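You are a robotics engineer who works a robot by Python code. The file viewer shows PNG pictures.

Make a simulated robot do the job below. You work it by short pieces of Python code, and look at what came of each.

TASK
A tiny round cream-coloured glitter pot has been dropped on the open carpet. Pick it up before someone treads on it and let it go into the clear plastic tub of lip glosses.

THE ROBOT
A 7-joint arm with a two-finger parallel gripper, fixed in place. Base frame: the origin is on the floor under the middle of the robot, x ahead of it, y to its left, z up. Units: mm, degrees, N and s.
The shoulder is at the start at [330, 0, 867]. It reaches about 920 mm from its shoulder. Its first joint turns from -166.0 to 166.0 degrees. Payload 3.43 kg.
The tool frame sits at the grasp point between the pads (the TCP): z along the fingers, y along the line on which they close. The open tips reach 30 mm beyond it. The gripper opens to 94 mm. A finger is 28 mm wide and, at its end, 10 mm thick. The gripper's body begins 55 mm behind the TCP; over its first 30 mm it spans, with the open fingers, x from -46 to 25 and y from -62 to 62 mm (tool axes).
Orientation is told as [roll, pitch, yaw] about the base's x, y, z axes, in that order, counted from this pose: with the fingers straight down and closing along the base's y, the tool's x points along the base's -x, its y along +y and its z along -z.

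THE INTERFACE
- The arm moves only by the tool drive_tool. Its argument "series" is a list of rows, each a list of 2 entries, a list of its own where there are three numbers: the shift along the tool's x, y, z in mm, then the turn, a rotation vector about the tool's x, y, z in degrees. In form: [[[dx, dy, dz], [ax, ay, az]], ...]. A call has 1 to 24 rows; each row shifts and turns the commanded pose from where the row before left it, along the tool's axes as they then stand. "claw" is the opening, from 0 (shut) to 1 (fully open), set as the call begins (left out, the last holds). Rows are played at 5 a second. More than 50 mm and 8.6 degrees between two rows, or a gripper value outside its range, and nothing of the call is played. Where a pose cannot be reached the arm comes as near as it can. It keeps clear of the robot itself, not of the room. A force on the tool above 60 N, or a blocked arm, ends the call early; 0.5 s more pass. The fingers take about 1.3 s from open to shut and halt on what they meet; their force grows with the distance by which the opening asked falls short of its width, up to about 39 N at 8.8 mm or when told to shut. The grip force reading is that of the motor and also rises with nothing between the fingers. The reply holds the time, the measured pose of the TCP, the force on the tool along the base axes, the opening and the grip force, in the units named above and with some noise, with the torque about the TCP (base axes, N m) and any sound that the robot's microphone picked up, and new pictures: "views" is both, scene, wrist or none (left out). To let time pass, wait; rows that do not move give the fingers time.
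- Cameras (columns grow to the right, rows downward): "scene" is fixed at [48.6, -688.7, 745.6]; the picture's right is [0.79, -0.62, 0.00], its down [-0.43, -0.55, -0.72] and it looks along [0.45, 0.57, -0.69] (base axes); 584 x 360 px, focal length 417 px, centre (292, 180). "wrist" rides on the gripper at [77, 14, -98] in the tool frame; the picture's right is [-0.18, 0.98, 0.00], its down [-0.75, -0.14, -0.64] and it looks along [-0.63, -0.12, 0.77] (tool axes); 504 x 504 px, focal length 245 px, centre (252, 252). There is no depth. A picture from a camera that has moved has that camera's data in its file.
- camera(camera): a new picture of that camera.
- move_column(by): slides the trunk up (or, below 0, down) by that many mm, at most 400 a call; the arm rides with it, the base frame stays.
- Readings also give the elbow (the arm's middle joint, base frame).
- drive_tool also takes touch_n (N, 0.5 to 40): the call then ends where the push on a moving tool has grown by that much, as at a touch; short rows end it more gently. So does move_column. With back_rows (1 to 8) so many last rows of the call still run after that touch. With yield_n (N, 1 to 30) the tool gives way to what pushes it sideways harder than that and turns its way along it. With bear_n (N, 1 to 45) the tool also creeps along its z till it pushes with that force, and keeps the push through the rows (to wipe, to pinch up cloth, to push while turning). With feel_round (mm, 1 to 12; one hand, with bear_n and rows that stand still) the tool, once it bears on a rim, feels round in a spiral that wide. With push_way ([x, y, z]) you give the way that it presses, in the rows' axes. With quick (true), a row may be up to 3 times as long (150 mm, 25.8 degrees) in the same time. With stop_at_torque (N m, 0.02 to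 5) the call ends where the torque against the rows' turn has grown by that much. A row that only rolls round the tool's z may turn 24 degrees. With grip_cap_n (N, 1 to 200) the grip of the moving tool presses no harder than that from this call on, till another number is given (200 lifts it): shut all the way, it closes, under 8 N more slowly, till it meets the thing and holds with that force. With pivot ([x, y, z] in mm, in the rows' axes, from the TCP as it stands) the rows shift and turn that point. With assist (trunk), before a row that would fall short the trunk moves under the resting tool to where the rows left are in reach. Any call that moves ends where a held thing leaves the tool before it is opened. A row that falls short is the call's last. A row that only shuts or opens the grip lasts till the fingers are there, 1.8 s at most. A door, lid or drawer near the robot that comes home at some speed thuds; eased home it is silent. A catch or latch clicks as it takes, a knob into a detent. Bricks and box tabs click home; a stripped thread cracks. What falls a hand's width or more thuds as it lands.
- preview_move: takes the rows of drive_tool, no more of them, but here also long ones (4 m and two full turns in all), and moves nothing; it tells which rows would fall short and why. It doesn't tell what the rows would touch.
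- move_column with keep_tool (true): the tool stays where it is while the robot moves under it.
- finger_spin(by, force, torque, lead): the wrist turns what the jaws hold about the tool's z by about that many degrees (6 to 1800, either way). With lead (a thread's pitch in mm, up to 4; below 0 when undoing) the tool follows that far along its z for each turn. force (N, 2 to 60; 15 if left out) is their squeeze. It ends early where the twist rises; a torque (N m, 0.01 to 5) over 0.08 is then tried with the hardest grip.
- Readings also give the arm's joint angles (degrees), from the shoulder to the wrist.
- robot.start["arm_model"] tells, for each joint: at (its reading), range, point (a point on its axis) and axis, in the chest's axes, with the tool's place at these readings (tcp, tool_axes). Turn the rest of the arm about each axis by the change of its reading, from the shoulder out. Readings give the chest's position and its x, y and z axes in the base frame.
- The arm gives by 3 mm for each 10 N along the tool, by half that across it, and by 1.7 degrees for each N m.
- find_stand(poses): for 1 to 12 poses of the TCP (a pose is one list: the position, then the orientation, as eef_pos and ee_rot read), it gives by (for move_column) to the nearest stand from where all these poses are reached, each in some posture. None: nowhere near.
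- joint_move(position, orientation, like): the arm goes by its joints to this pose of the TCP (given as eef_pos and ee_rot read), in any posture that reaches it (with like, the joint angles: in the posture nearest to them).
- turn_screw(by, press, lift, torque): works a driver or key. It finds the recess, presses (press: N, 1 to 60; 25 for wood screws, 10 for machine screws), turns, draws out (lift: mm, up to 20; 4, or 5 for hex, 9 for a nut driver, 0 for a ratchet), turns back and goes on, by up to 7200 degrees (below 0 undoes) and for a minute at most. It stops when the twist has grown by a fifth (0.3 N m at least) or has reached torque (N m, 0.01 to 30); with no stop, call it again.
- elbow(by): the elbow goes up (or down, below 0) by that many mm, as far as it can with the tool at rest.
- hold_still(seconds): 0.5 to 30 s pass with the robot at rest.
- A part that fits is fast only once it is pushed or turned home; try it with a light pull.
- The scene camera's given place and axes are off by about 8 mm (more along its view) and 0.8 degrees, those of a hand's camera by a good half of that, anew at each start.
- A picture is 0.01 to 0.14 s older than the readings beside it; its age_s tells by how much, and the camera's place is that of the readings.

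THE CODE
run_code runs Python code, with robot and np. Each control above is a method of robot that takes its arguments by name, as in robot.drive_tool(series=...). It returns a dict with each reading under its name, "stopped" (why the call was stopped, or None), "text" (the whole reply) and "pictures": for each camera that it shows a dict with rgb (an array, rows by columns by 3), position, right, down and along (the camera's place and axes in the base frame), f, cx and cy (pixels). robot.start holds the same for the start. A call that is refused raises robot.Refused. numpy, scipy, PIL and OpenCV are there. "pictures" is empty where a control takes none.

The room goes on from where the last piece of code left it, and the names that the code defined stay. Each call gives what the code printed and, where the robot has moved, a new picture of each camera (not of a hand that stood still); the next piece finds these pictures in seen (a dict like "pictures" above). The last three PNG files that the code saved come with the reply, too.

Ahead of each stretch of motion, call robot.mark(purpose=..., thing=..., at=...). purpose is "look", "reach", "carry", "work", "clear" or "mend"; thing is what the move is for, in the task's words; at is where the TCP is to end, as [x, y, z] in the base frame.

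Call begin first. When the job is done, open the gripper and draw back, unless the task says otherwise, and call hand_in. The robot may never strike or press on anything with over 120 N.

Request:
begin()

```text
The code runs in /workdir/runs/start0.
time_s: 0.0
eef_pos: [173.6, -357.5, 397.4]
ee_rot: [0.0, 0.0, -0.1]
wrist_force: [0.5, -0.4, -0.7]
moment: [-0.03, -0.02, 0.02]
grip_width: 93.9
gripper_force: 0.1
joint angles: [86.9, 5.8, 18.6, 108.9, -2.0, -114.4, -106.2]
elbow: [321.2, -74.2, 498.1]
trunk travel left (down, up): [-62.0, 548.0]
chest position: [329.7, -0.5, 866.9]
chest axes: [[1.0, 0.0002, -0.0001], [-0.0002, 1.0, 0.0], [0.0001, 0.0, 1.0]]
at 0 s; pictures: scene, wrist
```

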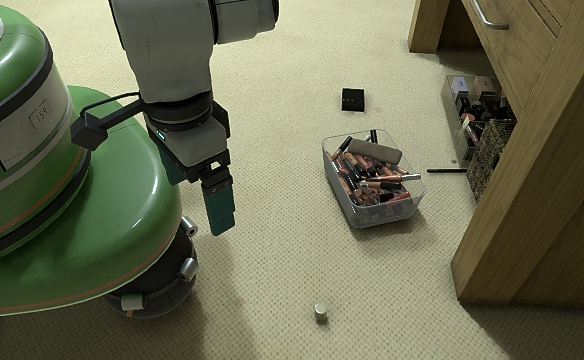

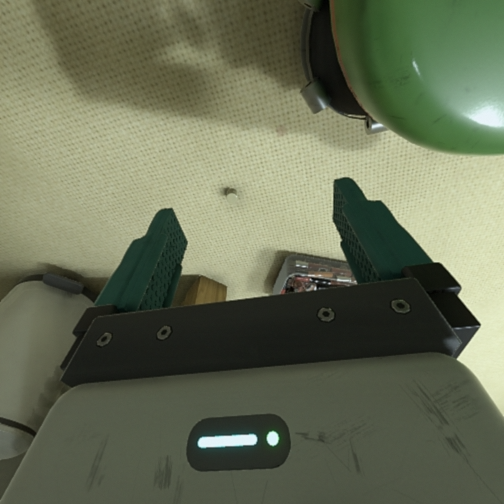

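```python
from PIL import Image
import cv2
S=robot.start
print({k:v for k,v in S.items() if k not in('pictures','text')})
P=S['pictures']
for c in P: print(c,{k:v for k,v in P[c].items() if k!='rgb'})
def crop(p,box,sc,name):
    im=Image.fromarray(np.asarray(p['rgb']).astype(np.uint8)).crop(box)
    im=im.resize((im.width*sc,im.height*sc),Image.BICUBIC); im.save(name)
def ray(p,u,v):
    d=np.array(p['along'])+np.array(p['right'])*(u-p['cx'])/p['f']+np.array(p['down'])*(v-p['cy'])/p['f']
    return np.array(p['position'],float),d/np.linalg.norm(d)
def onz(p,u,v,z=0):
    o,d=ray(p,u,v); return o+d*(z-o[2])/d[2]
def proj(p,X):
    d=np.array(X)-np.array(p['position']); z=d@p['along']
    return np.array([p['cx']+p['f']*(d@p['right'])/z,p['cy']+p['f']*(d@p['down'])/z])
def tri(rs):
    A=sum(np.eye(3)-np.outer(d,d) for o,d in rs); b=sum((np.eye(3)-np.outer(d,d))@o for o,d in rs)
    X=np.linalg.solve(A,b); return X,[np.linalg.norm(np.cross(X-o,d)) for o,d in rs]
crop(P['scene'],(300,293,340,333),20,'a.png')
crop(P['scene'],(305,110,445,240),7,'b.png')
crop(P['wrist'],(210,171,250,211),20,'c.png')
print(tri([ray(P['scene'],320.5,313),ray(P['wrist'],231,191)]))
```

```text
{'stopped': None, 'time_s': 0.0, 'eef_pos': [173.6, -357.5, 397.4], 'ee_rot': [0.0, 0.0, -0.1], 'wrist_force': [0.5, -0.4, -0.7], 'moment': [-0.03, -0.02, 0.02], 'grip_width': 93.9, 'gripper_force': 0.1, 'joint angles': [86.9, 5.8, 18.6, 108.9, -2.0, -114.4, -106.2], 'elbow': [321.2, -74.2, 498.1], 'trunk travel left (down, up)': [-62.0, 548.0], 'chest position': [329.7, -0.5, 866.9], 'chest axes': [[1.0, 0.0002, -0.0001], [-0.0002, 1.0, 0.0], [0.0001, 0.0, 1.0]], 'arm_model': {'at': [86.87, 5.83, 18.62, 108.89, -2.05, -114.4, -106.24], 'range': [[-164.0, 164.0], [-66.0, 124.0], [-147.0, 147.0], [2.0, 147.0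], [-164.0, 164.0], [-115.0, 115.0], [-172.0, 172.0]], 'point': [[-0.1, 0.0, 100.2], [-0.1, 0.0, 0.2], [0.6, -11.3, -110.5], [-8.0, -73.6, -365.2], [-37.9, -180.9, -355.9], [-156.9, -358.4, -263.4], [-156.9, -358.4, -333.4]], 'axis': [[0.0001, 0.0, -1.0], [-0.9985, -0.0547, -0.0001], [0.0056, -0.1015, -0.9948], [-0.9636, 0.2653, -0.0325], [-0.2547, -0.8743, 0.4132], [-0.9601, 0.2797, 0.0001], [-0.0001, 0.0, -1.0]], 'slides': [False, False, False, False, False, False, False], 'tcp': [-156.9, -358.4, -468.4], 'tool_axes': [[-1.0, 0.0001, 0.0001], [0.0001, 1.0, 0.0], [-0.0001, 0.0, -1.0]]}}
scene {'position': array([  48.6, -688.7,  745.6]), 'right': array([ 0.7852, -0.6193,  0.    ]), 'down': array([-0.4299, -0.545 , -0.7198]), 'along': array([ 0.4458,  0.5652, -0.6942]), 'f': 416.9, 'cx': 292.0, 'cy': 180.0, 'age_s': 0.102}
wrist {'position': array([  96.1, -344.3,  495. ]), 'right': array([1.827e-01, 9.831e-01, 9.000e-04]), 'down': array([ 0.7541, -0.1407,  0.6414]), 'along': array([ 0.6308, -0.1166, -0.7671]), 'f': 244.7, 'cx': 252.0, 'cy': 252.0, 'age_s': 0.106}
(array([ 315.04276975, -425.09019839,   41.45208622]), [np.float64(9.119761581655563), np.float64(9.119761581655585)])
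at 0 s; pictures: a.png, b.png, c.png
```

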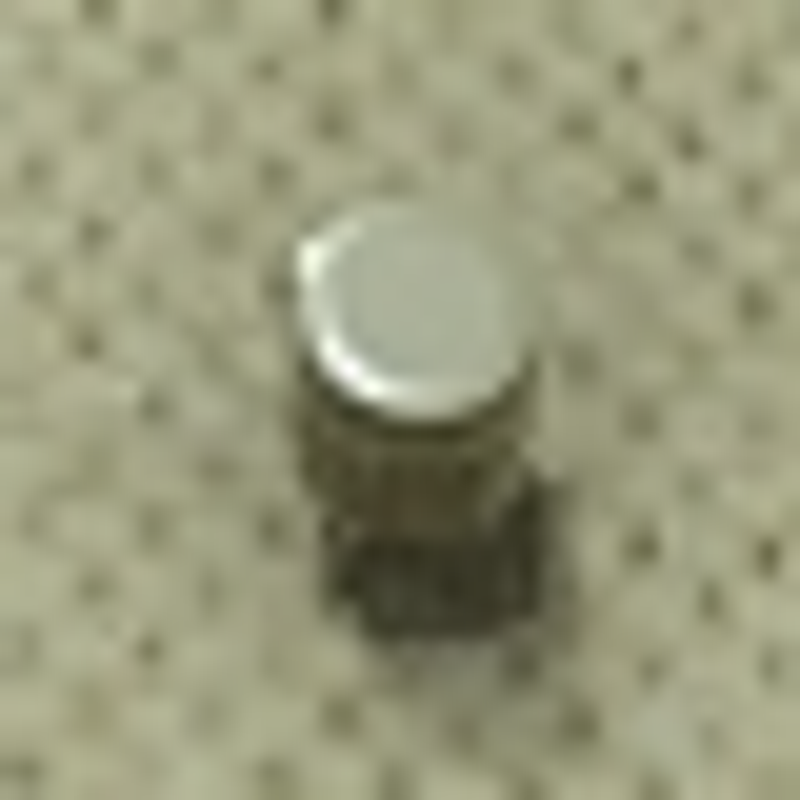

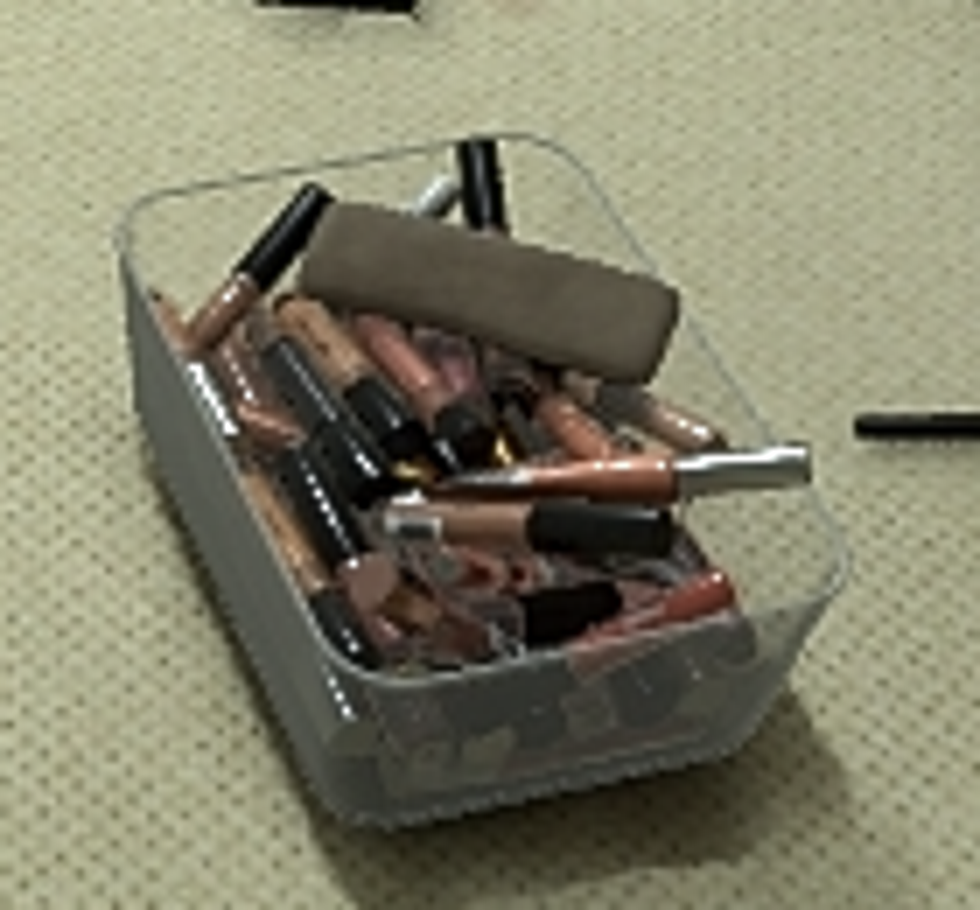

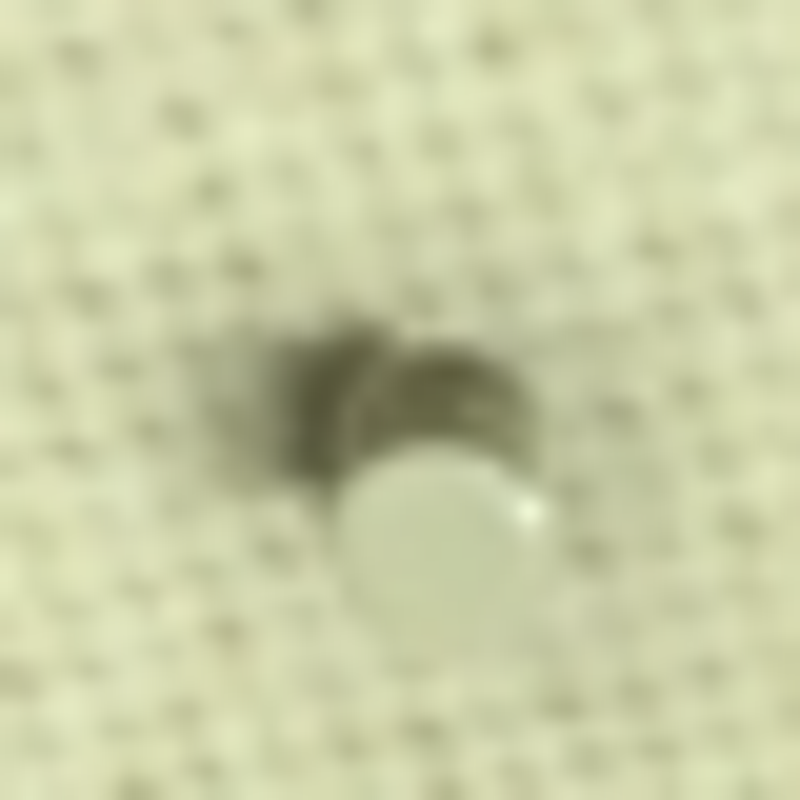

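```python
np.set_printoptions(precision=1,suppress=True)
print(tri([ray(P['scene'],320.75,308.4),ray(P['wrist'],232.1,198.25)]))
for z in (0,15,20,25,30): print(z,onz(P['scene'],320.75,308.4,z),onz(P['wrist'],232.1,198.25,z))
print('base',onz(P['scene'],320.6,315,0),onz(P['wrist'],232.1,193.2,0))
rim=[(115,215),(540,125),(860,575),(350,695)]
for z in (70,90,110):
    print(z,[onz(P['scene'],305+u/7,110+v/7,z) for u,v in rim])
print([onz(P['scene'],305+u/7,110+v/7,0) for u,v in [(365,830),(750,755),(140,420)]])
crop(P['wrist'],(260,235,370,305),9,'c.png')
crop(P['scene'],(0,0,584,360),3,'a.png')
```

```text
(array([ 319.2, -423.8,   57.1]), [np.float64(5.372991488672756), np.float64(5.372991488672838)])
0 [ 347.8 -400.     0. ] [ 341.6 -434.6    0. ]
15 [ 341.8 -405.8   15. ] [ 334.1 -431.9   15. ]
20 [ 339.8 -407.7   20. ] [ 331.6 -430.9   20. ]
25 [ 337.8 -409.7   25. ] [ 329.2 -430.    25. ]
30 [ 335.8 -411.6   30. ] [ 326.7 -429.1   30. ]
base [ 338.4 -410.3    0. ] [ 329.7 -431.7    0. ]
70 [array([632.9, -70.8,  70. ]), array([ 797.1, -130.2,   70. ]), array([ 699.6, -360.4,   70. ]), array([ 533.2, -295.6,   70. ])]
90 [array([615.6, -89.1,  90. ]), array([ 774.9, -146.7,   90. ]), array([ 680.4, -370.1,   90. ]), array([ 518.9, -307.2,   90. ])]
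110 [array([ 598.3, -107.4,  110. ]), array([ 752.8, -163.3,  110. ]), array([ 661.1, -379.9,  110. ]), array([ 504.5, -318.9,  110. ])]
[array([ 545.4, -300.7,    0. ]), array([ 670. , -357.7,    0. ]), array([ 619.4, -105.8,    0. ])]
at 0 s; pictures: c.png, a.png
```

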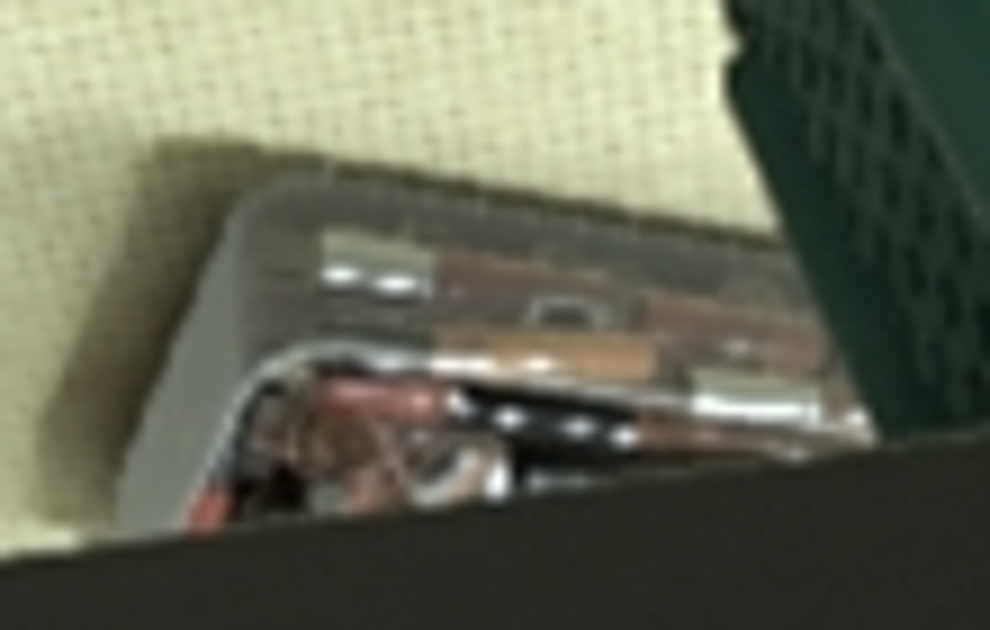

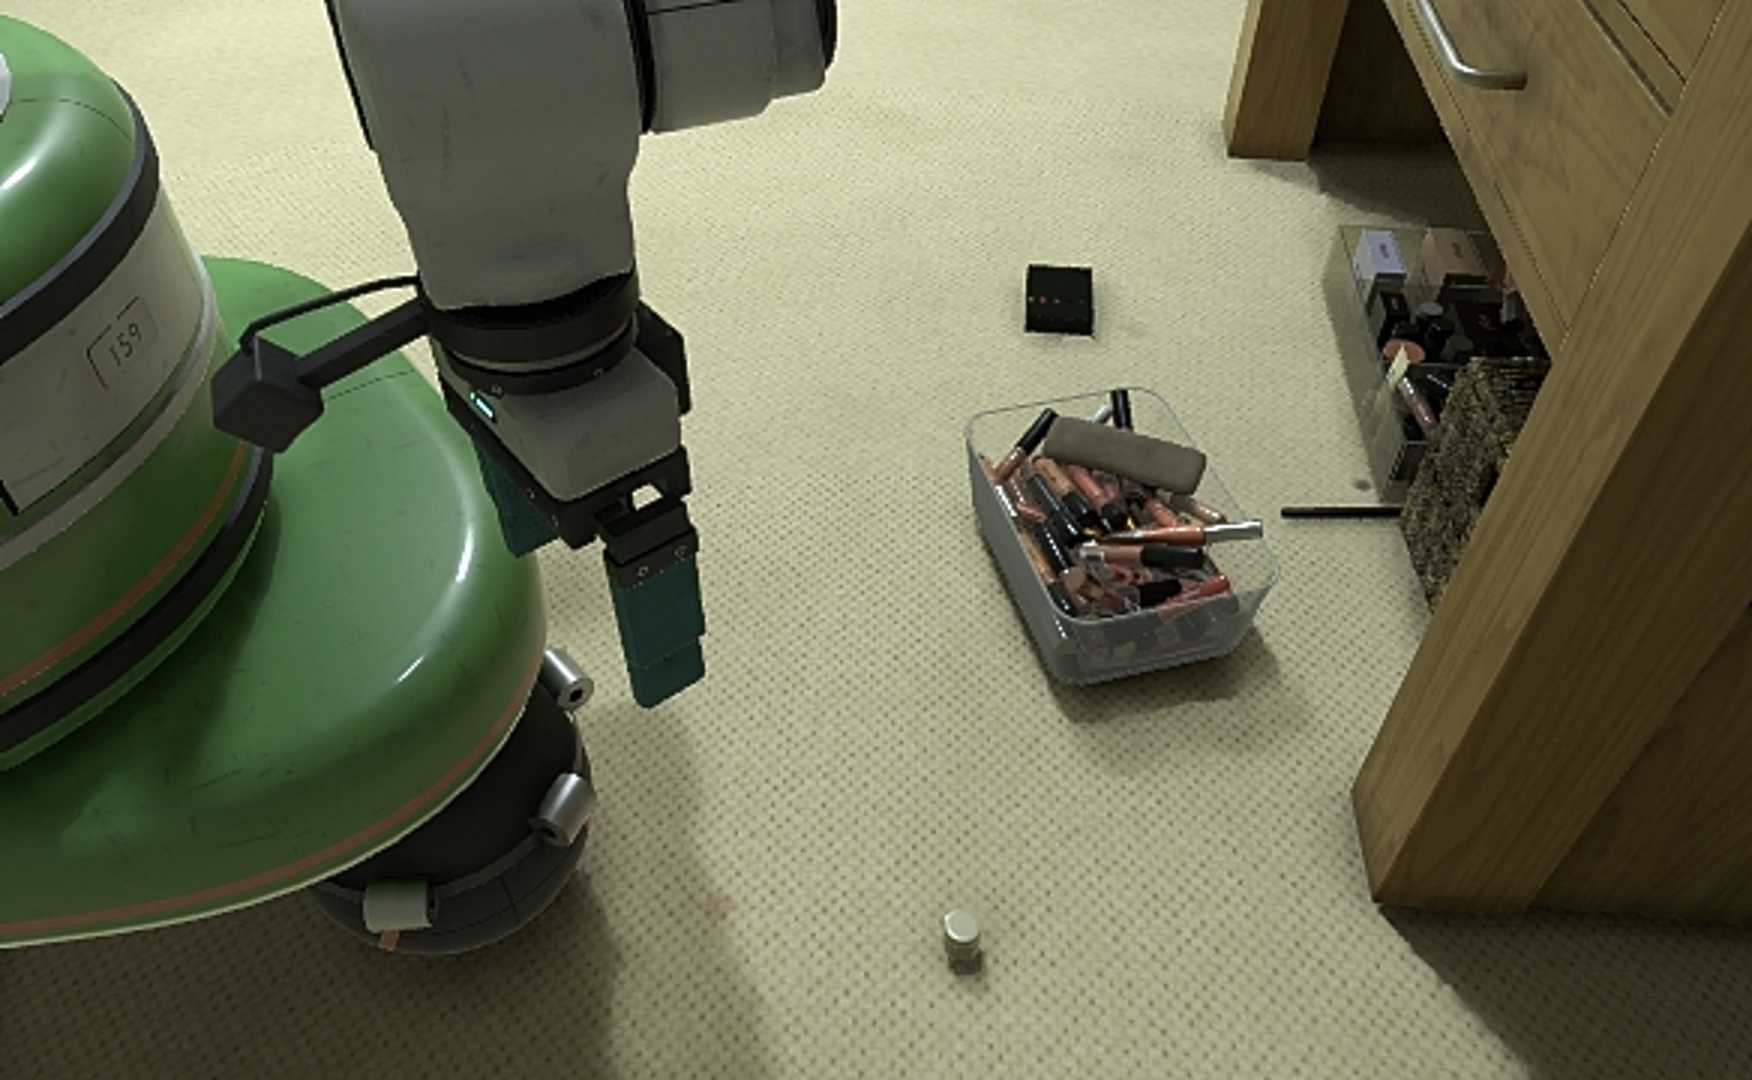

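```python
from scipy.spatial.transform import Rotation as Rot
for uv in [(452,266),(460,302),(584,308),(410,51),(436,52)]: print(uv,onz(P['scene'],*uv,0))
R0=np.diag([-1.,1,-1])
def Rof(rpy): return Rot.from_euler('xyz',rpy,degrees=True).as_matrix()@R0
def rowto(p0,Ra,p1,Rb):
    return [(Ra.T@(np.array(p1,float)-np.array(p0,float))).tolist(),Rot.from_matrix(Ra.T@Rb).as_rotvec(degrees=True).tolist()]
for rpy in ([0,0,0],[-10,0,0],[-15,0,0],[-20,0,0],[-30,0,0]):
    try:
        r=robot.find_stand(poses=[[332,-426,33]+rpy]); print(rpy,r['text'])
    except Exception as e: print(e)
r=robot.preview_move(series=[rowto(S['eef_pos'],Rof(S['ee_rot']),[332,-426,33],Rof([0,0,0]))]);print(r['text'])
print(robot.find_stand(poses=[[630,-260,130,0,0,0]])['text'])
```

```text
(452, 266) [ 631.2 -498.4   -0. ]
(460, 302) [ 573. -560.    0.]
(584, 308) [ 752.3 -717.9    0. ]
(410, 51) [1315.4  194.6    0. ]
(436, 52) [1386.3  128.5    0. ]
[0, 0, 0] by: None
[-10, 0, 0] by: None
[-15, 0, 0] by: None
[-20, 0, 0] by: None
[-30, 0, 0] by: None
would fall short: row 1 (row 1: the arm is stretched; short by 61.0 mm and 0.0 degrees; no clear posture reaches the last pose from here; with assist the robot looks for a place from which the rows are in reach)
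by: 0.0
at 0 s; pictures: scene, wrist
```

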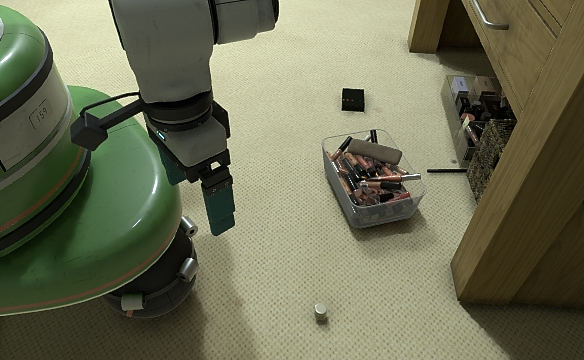

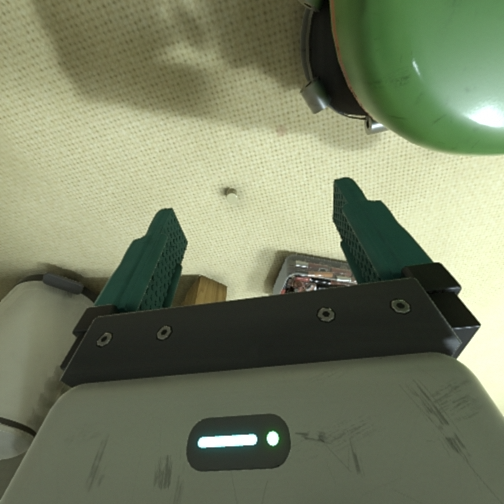

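```python
def Rlean(yaw,lean):
    # yaw, then lean about the closing axis (fingers point away from the camera side)
    return Rot.from_euler('z',yaw,degrees=True).as_matrix()@Rot.from_euler('y',-lean,degrees=True).as_matrix()@R0
def rpyof(R): return Rot.from_matrix(R@R0.T).as_euler('xyz',degrees=True)
for yaw in (-90,-70,-50):
  for lean in (10,15,20,28):
    R=Rlean(yaw,lean)
    a=robot.find_stand(poses=[[332,-420,33]+rpyof(R).tolist()])['text']
    b=robot.preview_move(series=[rowto(S['eef_pos'],Rof(S['ee_rot']),[332,-420,33+60],R)])['text']
    c=robot.preview_move(series=[rowto(S['eef_pos'],Rof(S['ee_rot']),[332,-420,33],R)])['text']
    print(yaw,lean,R[:,2].round(2).tolist(),a,'|',b,'|',c)
```

```text
-90 10 [0.0, -0.17, -0.98] by: None | every row is in reach | would fall short: row 1 (row 1: the arm is stretched; short by 40.0 mm and 9.0 degrees; the last pose is in reach with the trunk moved by -50.0 mm; with assist the robot looks for a place from which the rows are in reach)
-90 15 [0.0, -0.26, -0.97] by: None | every row is in reach | would fall short: row 1 (row 1: the arm is stretched; short by 34.0 mm and 8.0 degrees; the last pose is in reach with the trunk moved by -50.0 mm; with assist the robot looks for a place from which the rows are in reach)
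-90 20 [0.0, -0.34, -0.94] by: None | every row is in reach | would fall short: row 1 (row 1: the arm is stretched; short by 29.0 mm and 7.0 degrees; the last pose is in reach with the trunk moved by -50.0 mm; with assist the robot looks for a place from which the rows are in reach)
-90 28 [0.0, -0.47, -0.88] by: None | every row is in reach | would fall short: row 1 (row 1: the arm is stretched; short by 29.0 mm and 7.0 degrees; the last pose is in reach with the trunk moved by -50.0 mm; with assist the robot looks for a place from which the rows are in reach)
-70 10 [0.06, -0.16, -0.98] by: None | every row is in reach | would fall short: row 1 (row 1: the arm is stretched; short by 41.0 mm and 7.0 degrees; the last pose is in reach with the trunk moved by -50.0 mm; with assist the robot looks for a place from which the rows are in reach)
-70 15 [0.09, -0.24, -0.97] by: None | every row is in reach | would fall short: row 1 (row 1: the arm is stretched; short by 33.0 mm and 6.0 degrees; the last pose is in reach with the trunk moved by -50.0 mm; with assist the robot looks for a place from which the rows are in reach)
-70 20 [0.12, -0.32, -0.94] by: None | every row is in reach | would fall short: row 1 (row 1: the arm is stretched; short by 30.0 mm and 5.0 degrees; the last pose is in reach with the trunk moved by -50.0 mm; with assist the robot looks for a place from which the rows are in reach)
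-70 28 [0.16, -0.44, -0.88] by: None | every row is in reach | would fall short: row 1 (row 1: the arm is stretched; short by 26.0 mm and 5.0 degrees; the last pose is in reach with the trunk moved by -50.0 mm; with assist the robot looks for a place from which the rows are in reach)
-50 10 [0.11, -0.13, -0.98] by: None | every row is in reach | would fall short: row 1 (row 1: the arm is stretched; short by 44.0 mm and 5.0 degrees; the last pose is in reach with the trunk moved by -50.0 mm; with assist the robot looks for a place from which the rows are in reach)
-50 15 [0.17, -0.2, -0.97] by: None | every row is in reach | would fall short: row 1 (row 1: the arm is stretched; short by 41.0 mm and 5.0 degrees; the last pose is in reach with the trunk moved by -50.0 mm; with assist the robot looks for a place from which the rows are in reach)
-50 20 [0.22, -0.26, -0.94] by: None | every row is in reach | would fall short: row 1 (row 1: the arm is stretched; short by 37.0 mm and 5.0 degrees; the last pose is in reach with the trunk moved by -50.0 mm; with assist the robot looks for a place from which the rows are in reach)
-50 28 [0.3, -0.36, -0.88] by: None | every row is in reach | would fall short: row 1 (row 1: the arm is stretched; short by 33.0 mm and 5.0 degrees; the last pose is in reach with the trunk moved by -50.0 mm; with assist the robot looks for a place from which the rows are in reach)
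at 0 s; pictures: scene, wrist
```

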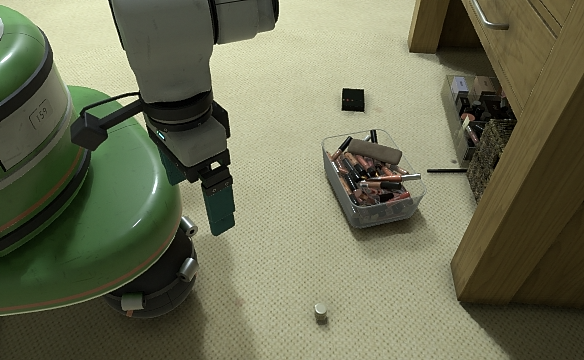

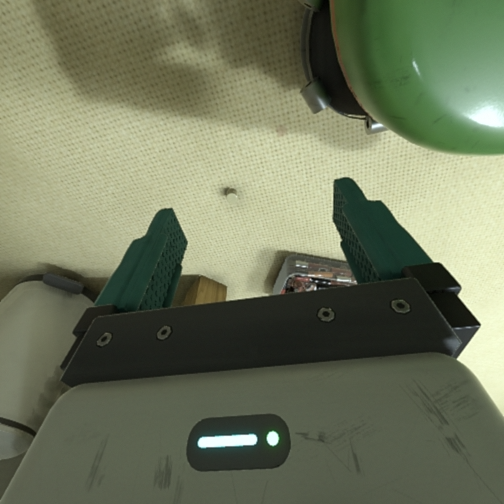

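```python
from scipy.spatial.transform import Slerp
def path_rows(p0,Ra,ctrl,Rb,n):
    # Bezier through control points, eased
    pts=[np.array(p0,float)]+[np.array(c,float) for c in ctrl]
    sl=Slerp([0,1],Rot.from_matrix([Ra,Rb]))
    rows=[];pp=pts[0];Rp=Ra
    for i in range(1,n+1):
        t=i/n; s=0.75*(3*t*t-2*t**3)+0.25*t
        q=pts
        while len(q)>1: q=[(1-s)*a+s*b for a,b in zip(q[:-1],q[1:])]
        R=sl(min(s,1)).as_matrix()
        rows.append(rowto(pp,Rp,q[0],R)); pp=q[0];Rp=R
    return rows
Rg=Rlean(-70,12)
tip=np.array([331,-426,7.])
pg=tip-30*Rg[:,2]
pre=pg-70*Rg[:,2]
robot.mark(purpose="reach",thing="glitter pot",at=pre.round().tolist())
r=robot.move_column(by=-60); print(r['text'])
rows=path_rows(r['eef_pos'],Rof(r['ee_rot']),[pre-90*Rg[:,2]+[0,-15,0],pre],Rg,13)
print(max(np.linalg.norm(x[0]) for x in rows),max(np.linalg.norm(x[1]) for x in rows))
pv=robot.preview_move(series=rows)['text'];print(pv)
if 'every row' in pv:
    r=robot.drive_tool(series=rows,claw=0.6);print(r['text'])
```

```text
time_s: 1.4
eef_pos: [172.9, -358.5, 337.3]
ee_rot: [0.0, 0.0, -0.1]
wrist_force: [0.4, -0.6, -1.0]
moment: [0.01, 0.0, -0.02]
grip_width: 93.9
gripper_force: 0.0
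joint angles: [86.3, 5.9, 19.3, 108.8, -2.1, -114.4, -106.4]
elbow: [321.3, -71.1, 443.4]
trunk travel left (down, up): [-2.0, 608.0]
chest position: [330.3, -0.6, 807.8]
chest axes: [[1.0, 0.0, -0.0001], [0.0, 1.0, 0.0], [0.0001, 0.0, 1.0]]
32.70827461827882 7.475659606687014
every row is in reach
time_s: 4.3
eef_pos: [324.5, -407.7, 105.5]
ee_rot: [0.1, -12.0, -70.0]
wrist_force: [0.1, -0.7, 0.1]
moment: [0.01, 0.0, 0.0]
grip_width: 55.9
gripper_force: 0.1
joint angles: [70.8, 3.4, 13.3, 70.2, 2.5, -61.9, -15.1]
elbow: [342.1, -59.0, 439.8]
joints allow a turn about the tool's z of: [190.0, -150.0]
trunk travel left (down, up): [-2.0, 608.0]
chest position: [330.3, -0.6, 807.8]
chest axes: [[1.0, 0.0, -0.0001], [0.0, 1.0, 0.0], [0.0001, 0.0, 1.0]]
at 4 s; pictures: scene, wrist
```

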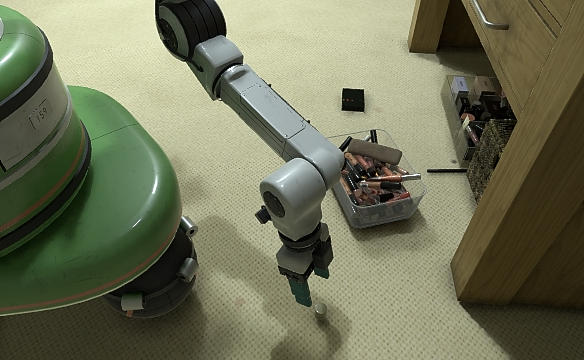

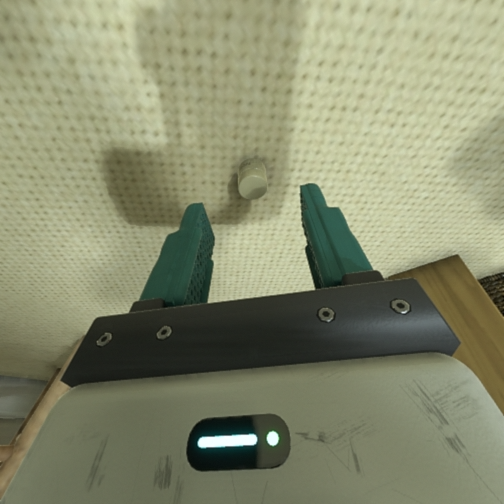

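```python
P1=seen; r1=r
crop(P1['wrist'],(222,148,282,208),15,'a.png')
crop(P1['wrist'],(160,140,360,290),5,'b.png')
crop(P1['scene'],(270,240,350,335),10,'c.png')
print({k:v for k,v in P1['wrist'].items() if k!='rgb'})
Rn=Rof(r['ee_rot']);pn=np.array(r['eef_pos'])
for y in (-28,28):
    for x in (-14,0,14): print(x,y,(proj(P1['wrist'],pn+Rn@[x,y,30])-[160,140])*5,(proj(P1['scene'],pn+Rn@[x,y*38/28,30])-[270,240])*10)
```

```text
{'position': array([ 305.3, -312.3,  184.9]), 'right': array([1. , 0.2, 0. ]), 'down': array([ 0.1, -0.6,  0.8]), 'along': array([ 0.2, -0.8, -0.6]), 'f': 244.7, 'cx': 252.0, 'cy': 252.0, 'age_s': 0.105}
-14 -28 [267.6 509. ] [451.4 788.6]
0 -28 [235.9 420.9] [381.7 757.9]
14 -28 [200.3 321.9] [313.4 727.9]
-14 28 [696.4 445. ] [656.3 457.2]
0 28 [689.3 349.1] [589.  431.4]
14 28 [681.3 240.7] [522.9 406.2]
at 4 s; pictures: a.png, b.png, c.png
```

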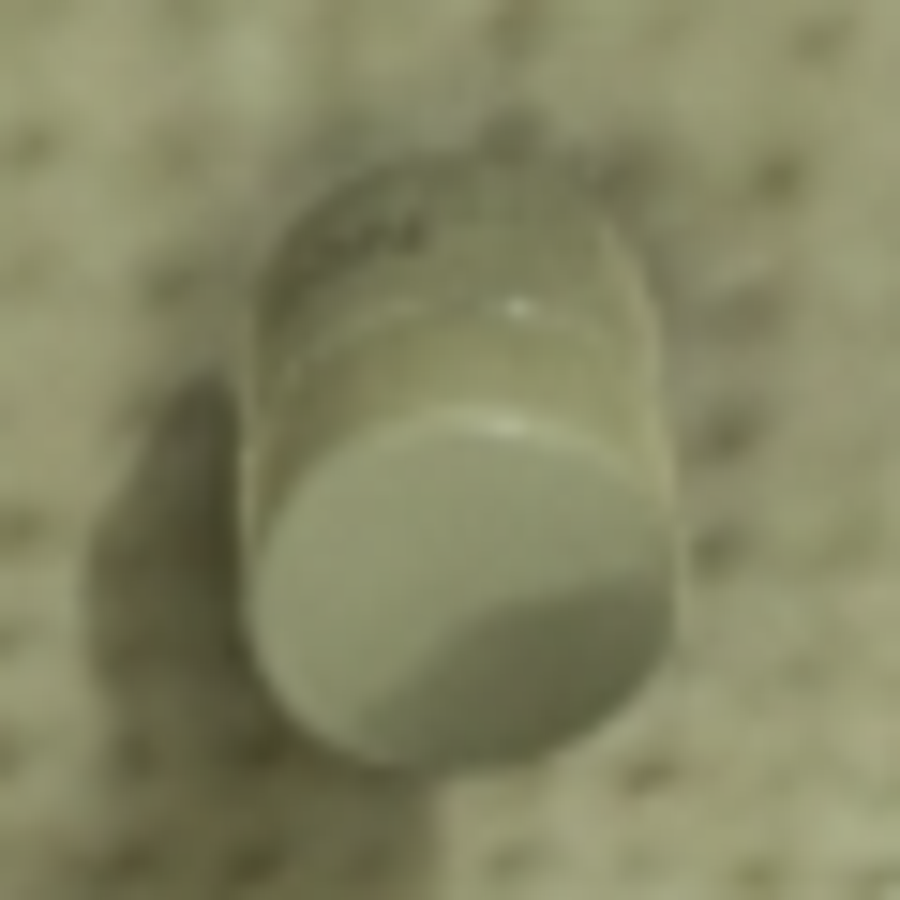

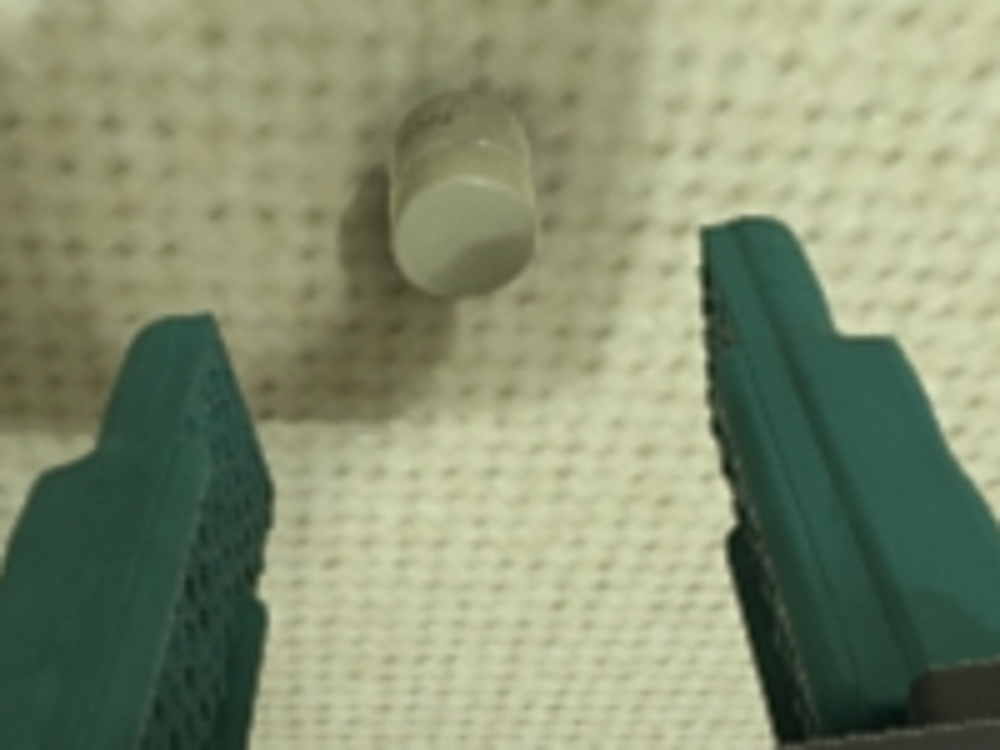

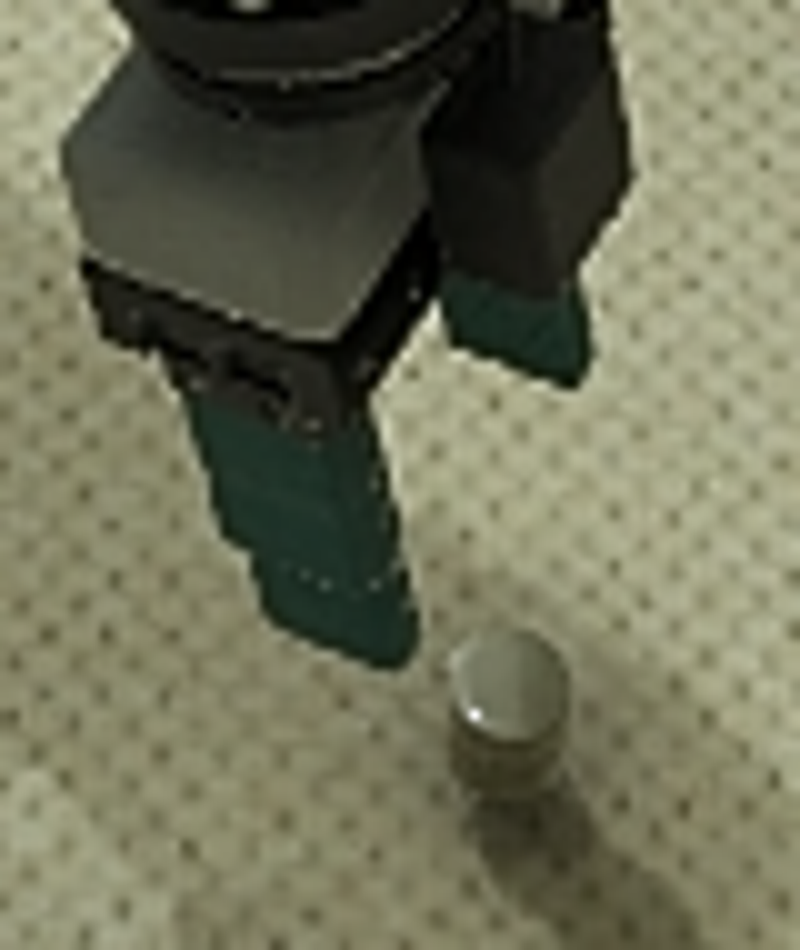

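```python
for off in ([0,0],[-2.5,1.5],[-3.4,2]):
    o=np.array(off)
    print(off,tri([ray(P1['wrist'],*(np.array([252.9,187.3])+o)),ray(P['wrist'],*(np.array([232.1,198.25])+o))]))
    for z in (22,26,30): print('  ',z,onz(P1['wrist'],*(np.array([252.9,187.3])+o),z), 'near top edge',onz(P1['wrist'],*(np.array([252.9,148+410/15])+o),z),'dia',np.linalg.norm(onz(P1['wrist'],222+245/15,187,z)-onz(P1['wrist'],222+680/15,187,z)))
    print('  near bottom edge',onz(P1['wrist'],*(np.array([252.9,148+152/15])+o),0))
print(onz(P1['scene'],320.9+5,308.4+10,26))
```

```text
[0, 0] (array([ 332.2, -431.3,   21.1]), [np.float64(1.0610085051757887), np.float64(1.0610085051758134)])
   22 [ 332.9 -431.5   22. ] near top edge [ 331.  -420.5   22. ] dia 23.34154011301219
   26 [ 332.2 -428.5   26. ] near top edge [ 330.4 -417.9   26. ] dia 22.768389956768786
   30 [ 331.6 -425.6   30. ] near top edge [ 329.7 -415.2   30. ] dia 22.19523980052544
  near bottom edge [ 331.7 -419.1    0. ]
[-2.5, 1.5] (array([ 332.8, -436.3,   19.6]), [np.float64(1.5457757577565878), np.float64(1.5457757577566036)])
   22 [ 331.2 -433.2   22. ] near top edge [ 329.3 -422.1   22. ] dia 23.34154011301219
   26 [ 330.5 -430.2   26. ] near top edge [ 328.7 -419.4   26. ] dia 22.768389956768786
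   30 [ 329.9 -427.3   30. ] near top edge [ 328.1 -416.7   30. ] dia 22.19523980052544
  near bottom edge [ 329.8 -420.7    0. ]
[-3.4, 2] (array([ 333., -438.,   19.]), [np.float64(2.46429667261516), np.float64(2.4642966726151827)])
   22 [ 330.5 -433.8   22. ] near top edge [ 328.7 -422.7   22. ] dia 23.34154011301219
   26 [ 329.9 -430.8   26. ] near top edge [ 328.1 -420.    26. ] dia 22.768389956768786
   30 [ 329.3 -427.8   30. ] near top edge [ 327.5 -417.2   30. ] dia 22.19523980052544
  near bottom edge [ 329.2 -421.3   -0. ]
[ 331.6 -431.2   26. ]
at 4 s; pictures: none, as the robot has not moved
```

```python
tip=np.array([331.6,-432.5,7.])
pg=tip-30*Rg[:,2]
rows=path_rows(r['eef_pos'],Rof(r['ee_rot']),[pg-35*Rg[:,2],pg],Rg,7)
pv=robot.preview_move(series=rows)['text'];print(pv)
if 'every row' in pv:
    robot.mark(purpose="reach",thing="glitter pot",at=pg.round().tolist())
    r=robot.drive_tool(series=rows,views='wrist');print(r['text'])
    crop(r['pictures']['wrist'],(160,140,360,290),5,'a.png')
    if r['stopped'] is None and np.linalg.norm(np.array(r['eef_pos'])-pg)<4 and np.linalg.norm(r['wrist_force'])<5:
        r=robot.drive_tool(series=[[[0,0,0],[0,0,0]]],claw=0,grip_cap_n=14);print(r['text'])
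```

```text
every row is in reach
time_s: 6.2
eef_pos: [328.9, -424.7, 35.5]
ee_rot: [0.0, -12.0, -69.8]
wrist_force: [0.3, -0.7, -0.8]
moment: [-0.02, -0.01, -0.03]
grip_width: 55.9
gripper_force: 0.0
joint angles: [74.9, 16.1, 13.9, 39.3, 0.1, -43.6, -18.9]
elbow: [356.7, -136.0, 463.7]
joints allow a turn about the tool's z of: [210.0, -160.0]
trunk travel left (down, up): [-2.0, 608.0]
chest position: [330.3, -0.6, 807.8]
chest axes: [[1.0, 0.0, -0.0001], [0.0, 1.0, 0.0001], [0.0001, -0.0001, 1.0]]
time_s: 9.0
eef_pos: [329.1, -425.0, 35.3]
ee_rot: [0.0, -11.9, -69.8]
wrist_force: [0.3, -0.6, 0.2]
mean force: [-0.11, -0.17, -0.07]
moment: [0.0, 0.0, -0.02]
grip_width: 23.3
gripper_force: 11.5
joint angles: [74.9, 16.2, 13.9, 39.0, 0.0, -43.5, -18.8]
elbow: [356.7, -136.0, 463.7]
joints allow a turn about the tool's z of: [210.0, -160.0]
trunk travel left (down, up): [-2.0, 608.0]
chest position: [330.3, -0.6, 807.8]
chest axes: [[1.0, 0.0, -0.0001], [0.0, 1.0, 0.0001], [0.0001, -0.0001, 1.0]]
at 9 s; pictures: scene, wrist, a.png
```

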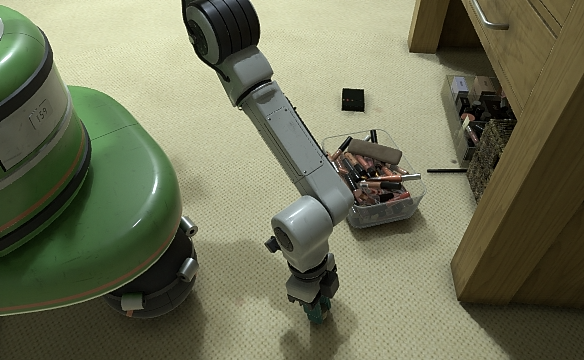

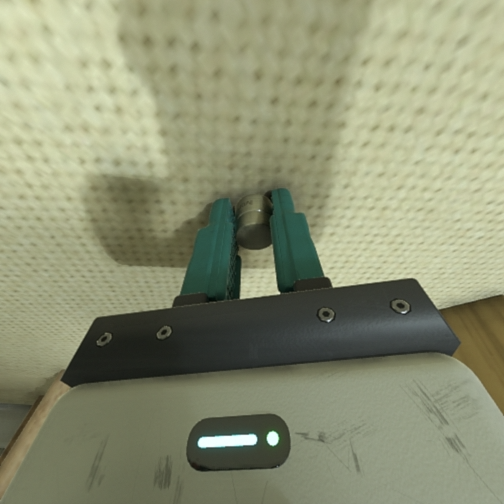

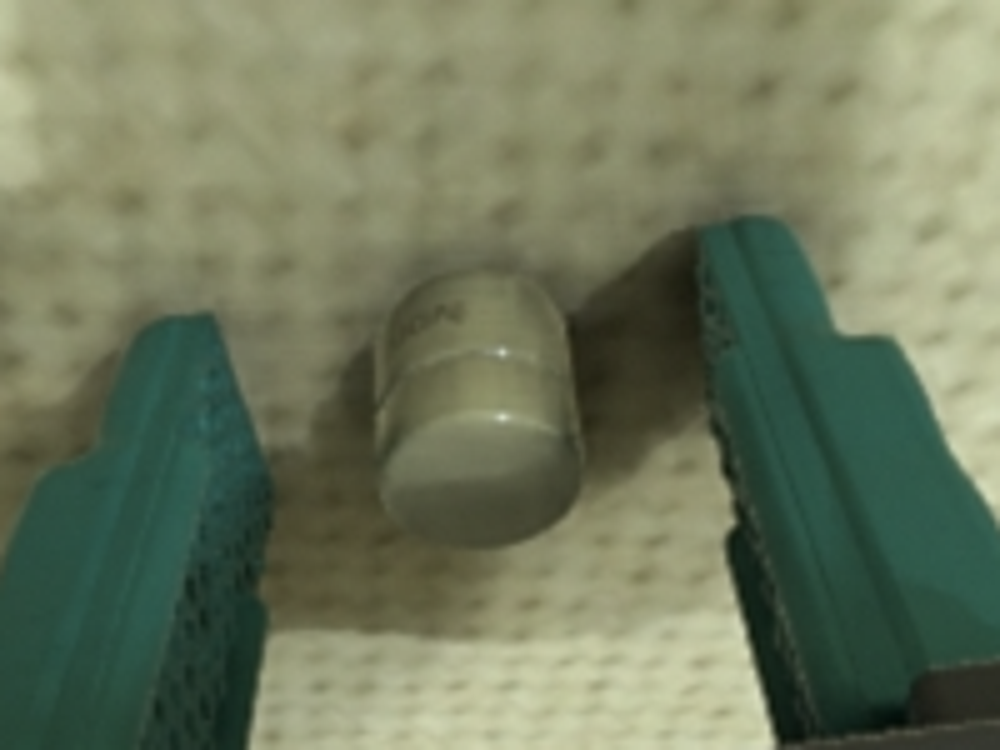

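```python
def fix(p,du,dv,at):
    # turn the camera so that the pixel 'at' looks along the nominal ray of at+(du,dv)
    a=ray(p,*at)[1]; b=ray(p,at[0]+du,at[1]+dv)[1]
    M=Rot.from_rotvec(np.cross(a,b)).as_matrix(); q=dict(p)
    for k in('right','down','along'): q[k]=M@np.array(p[k])
    return q
sc0=fix(P['scene'],5,10,(321,308)); wr0=fix(P['wrist'],-1,.5,(250,200))
print('rim corner',tri([ray(sc0,305+355/7,110+678/7),ray(wr0,260+290/9,235+355/9)]))
print('foot',onz(sc0,305+365/7,110+825/7,0),onz(wr0,260+275/9,235+185/9,0))
for z in (75,85,95):
    c=np.array([onz(sc0,305+u/7,110+v/7,z) for u,v in rim]);print(z,c.tolist(),c.mean(0))
for uv in [(470,450),(480,590),(400,430),(490,285)]: print(uv,onz(sc0,305+uv[0]/7,110+uv[1]/7,65))
A=onz(sc0,452,266,0);B=onz(sc0,410,51,0);print(A,B)
```

```text
rim corner (array([ 514.1, -328.2,   90.9]), [np.float64(0.2335005009916851), np.float64(0.23350050099143022)])
foot [ 536.8 -325.     0. ] [ 535.3 -323.3   -0. ]
75 [[613.5369975889762, -109.42285454414377, 75.0], [772.3004229684777, -167.67720853267633, 75.0], [681.836693082204, -387.32206144566527, 75.0], [519.5621480125434, -323.2169333788159, 75.0]] [ 646.8 -246.9   75. ]
85 [[605.1126462977597, -118.06104639406715, 85.0], [761.5085884476237, -175.44671034399926, 85.0], [672.3938554281299, -391.81621501790414, 85.0], [512.5391514719447, -328.6670238443868, 85.0]] [ 637.9 -253.5   85. ]
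95 [[596.6882950065433, -126.69923824399041, 95.0], [750.7167539267695, -183.2162121553223, 95.0], [662.9510177740559, -396.3103685901429, 95.0], [505.51615493134614, -334.1171143099577, 95.0]] [ 629.  -260.1   95. ]
(470, 450) [ 634.5 -265.5   65. ]
(480, 590) [ 590.4 -311.9   65. ]
(400, 430) [ 623.  -244.2   65. ]
(490, 285) [ 701.2 -211.6   65. ]
[ 621.5 -520.8    0. ] [1270.7  138.4    0. ]
at 9 s; pictures: none, as the robot has not moved
```

```python
Rc=Rlean(-45,12)
over=np.array([618,-258,180.])
rows=path_rows(r['eef_pos'],Rof(r['ee_rot']),[[327,-418,170],[500,-325,235],over],Rc,15)
print(max(np.linalg.norm(x[0]) for x in rows))
pv=robot.preview_move(series=rows)['text'];print(pv)
if 'every row' in pv:
    robot.mark(purpose="carry",thing="glitter pot",at=over.tolist())
    r=robot.drive_tool(series=rows);print(r['text'])
```

```text
39.67731763400996
every row is in reach
time_s: 12.4
eef_pos: [618.7, -260.3, 179.8]
ee_rot: [-0.5, -11.9, -44.9]
wrist_force: [1.1, 0.3, 0.1]
moment: [-0.02, 0.0, 0.02]
grip_width: 23.3
gripper_force: 11.7
joint angles: [48.1, -3.7, -16.0, 90.2, -4.2, -75.0, 13.5]
elbow: [345.7, -1.6, 433.4]
joints allow a turn about the tool's z of: [160.0, -180.0]
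trunk travel left (down, up): [-2.0, 608.0]
chest position: [330.3, -0.6, 807.7]
chest axes: [[1.0, 0.0, -0.0001], [0.0, 1.0, 0.0], [0.0001, 0.0, 1.0]]
at 12 s; pictures: scene, wrist
```

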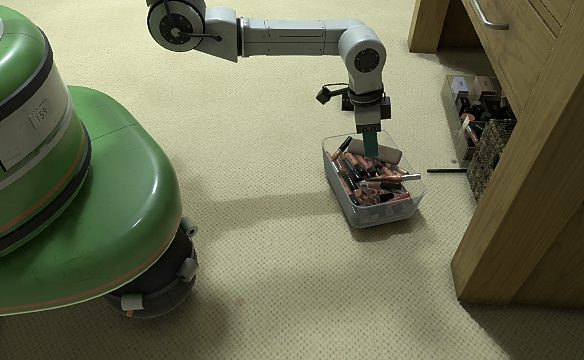

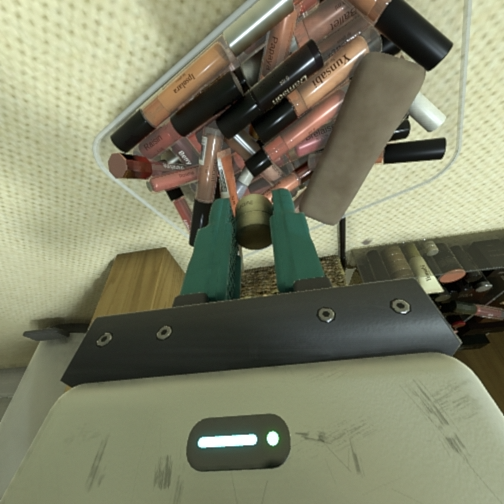

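```python
P2=seen
acc=[np.asarray(robot.camera(camera='scene')['pictures']['scene']['rgb'],float) for i in range(4)]
sc2=dict(sc0);sc2['rgb']=np.mean(acc,0)
wr2=fix(P2['wrist'],-2,1.2,(250,200))
crop(wr2,(130,20,380,270),4,'a.png')
crop(sc2,(325,130,425,220),10,'b.png')
```

```text
at 12 s; pictures: a.png, b.png
```

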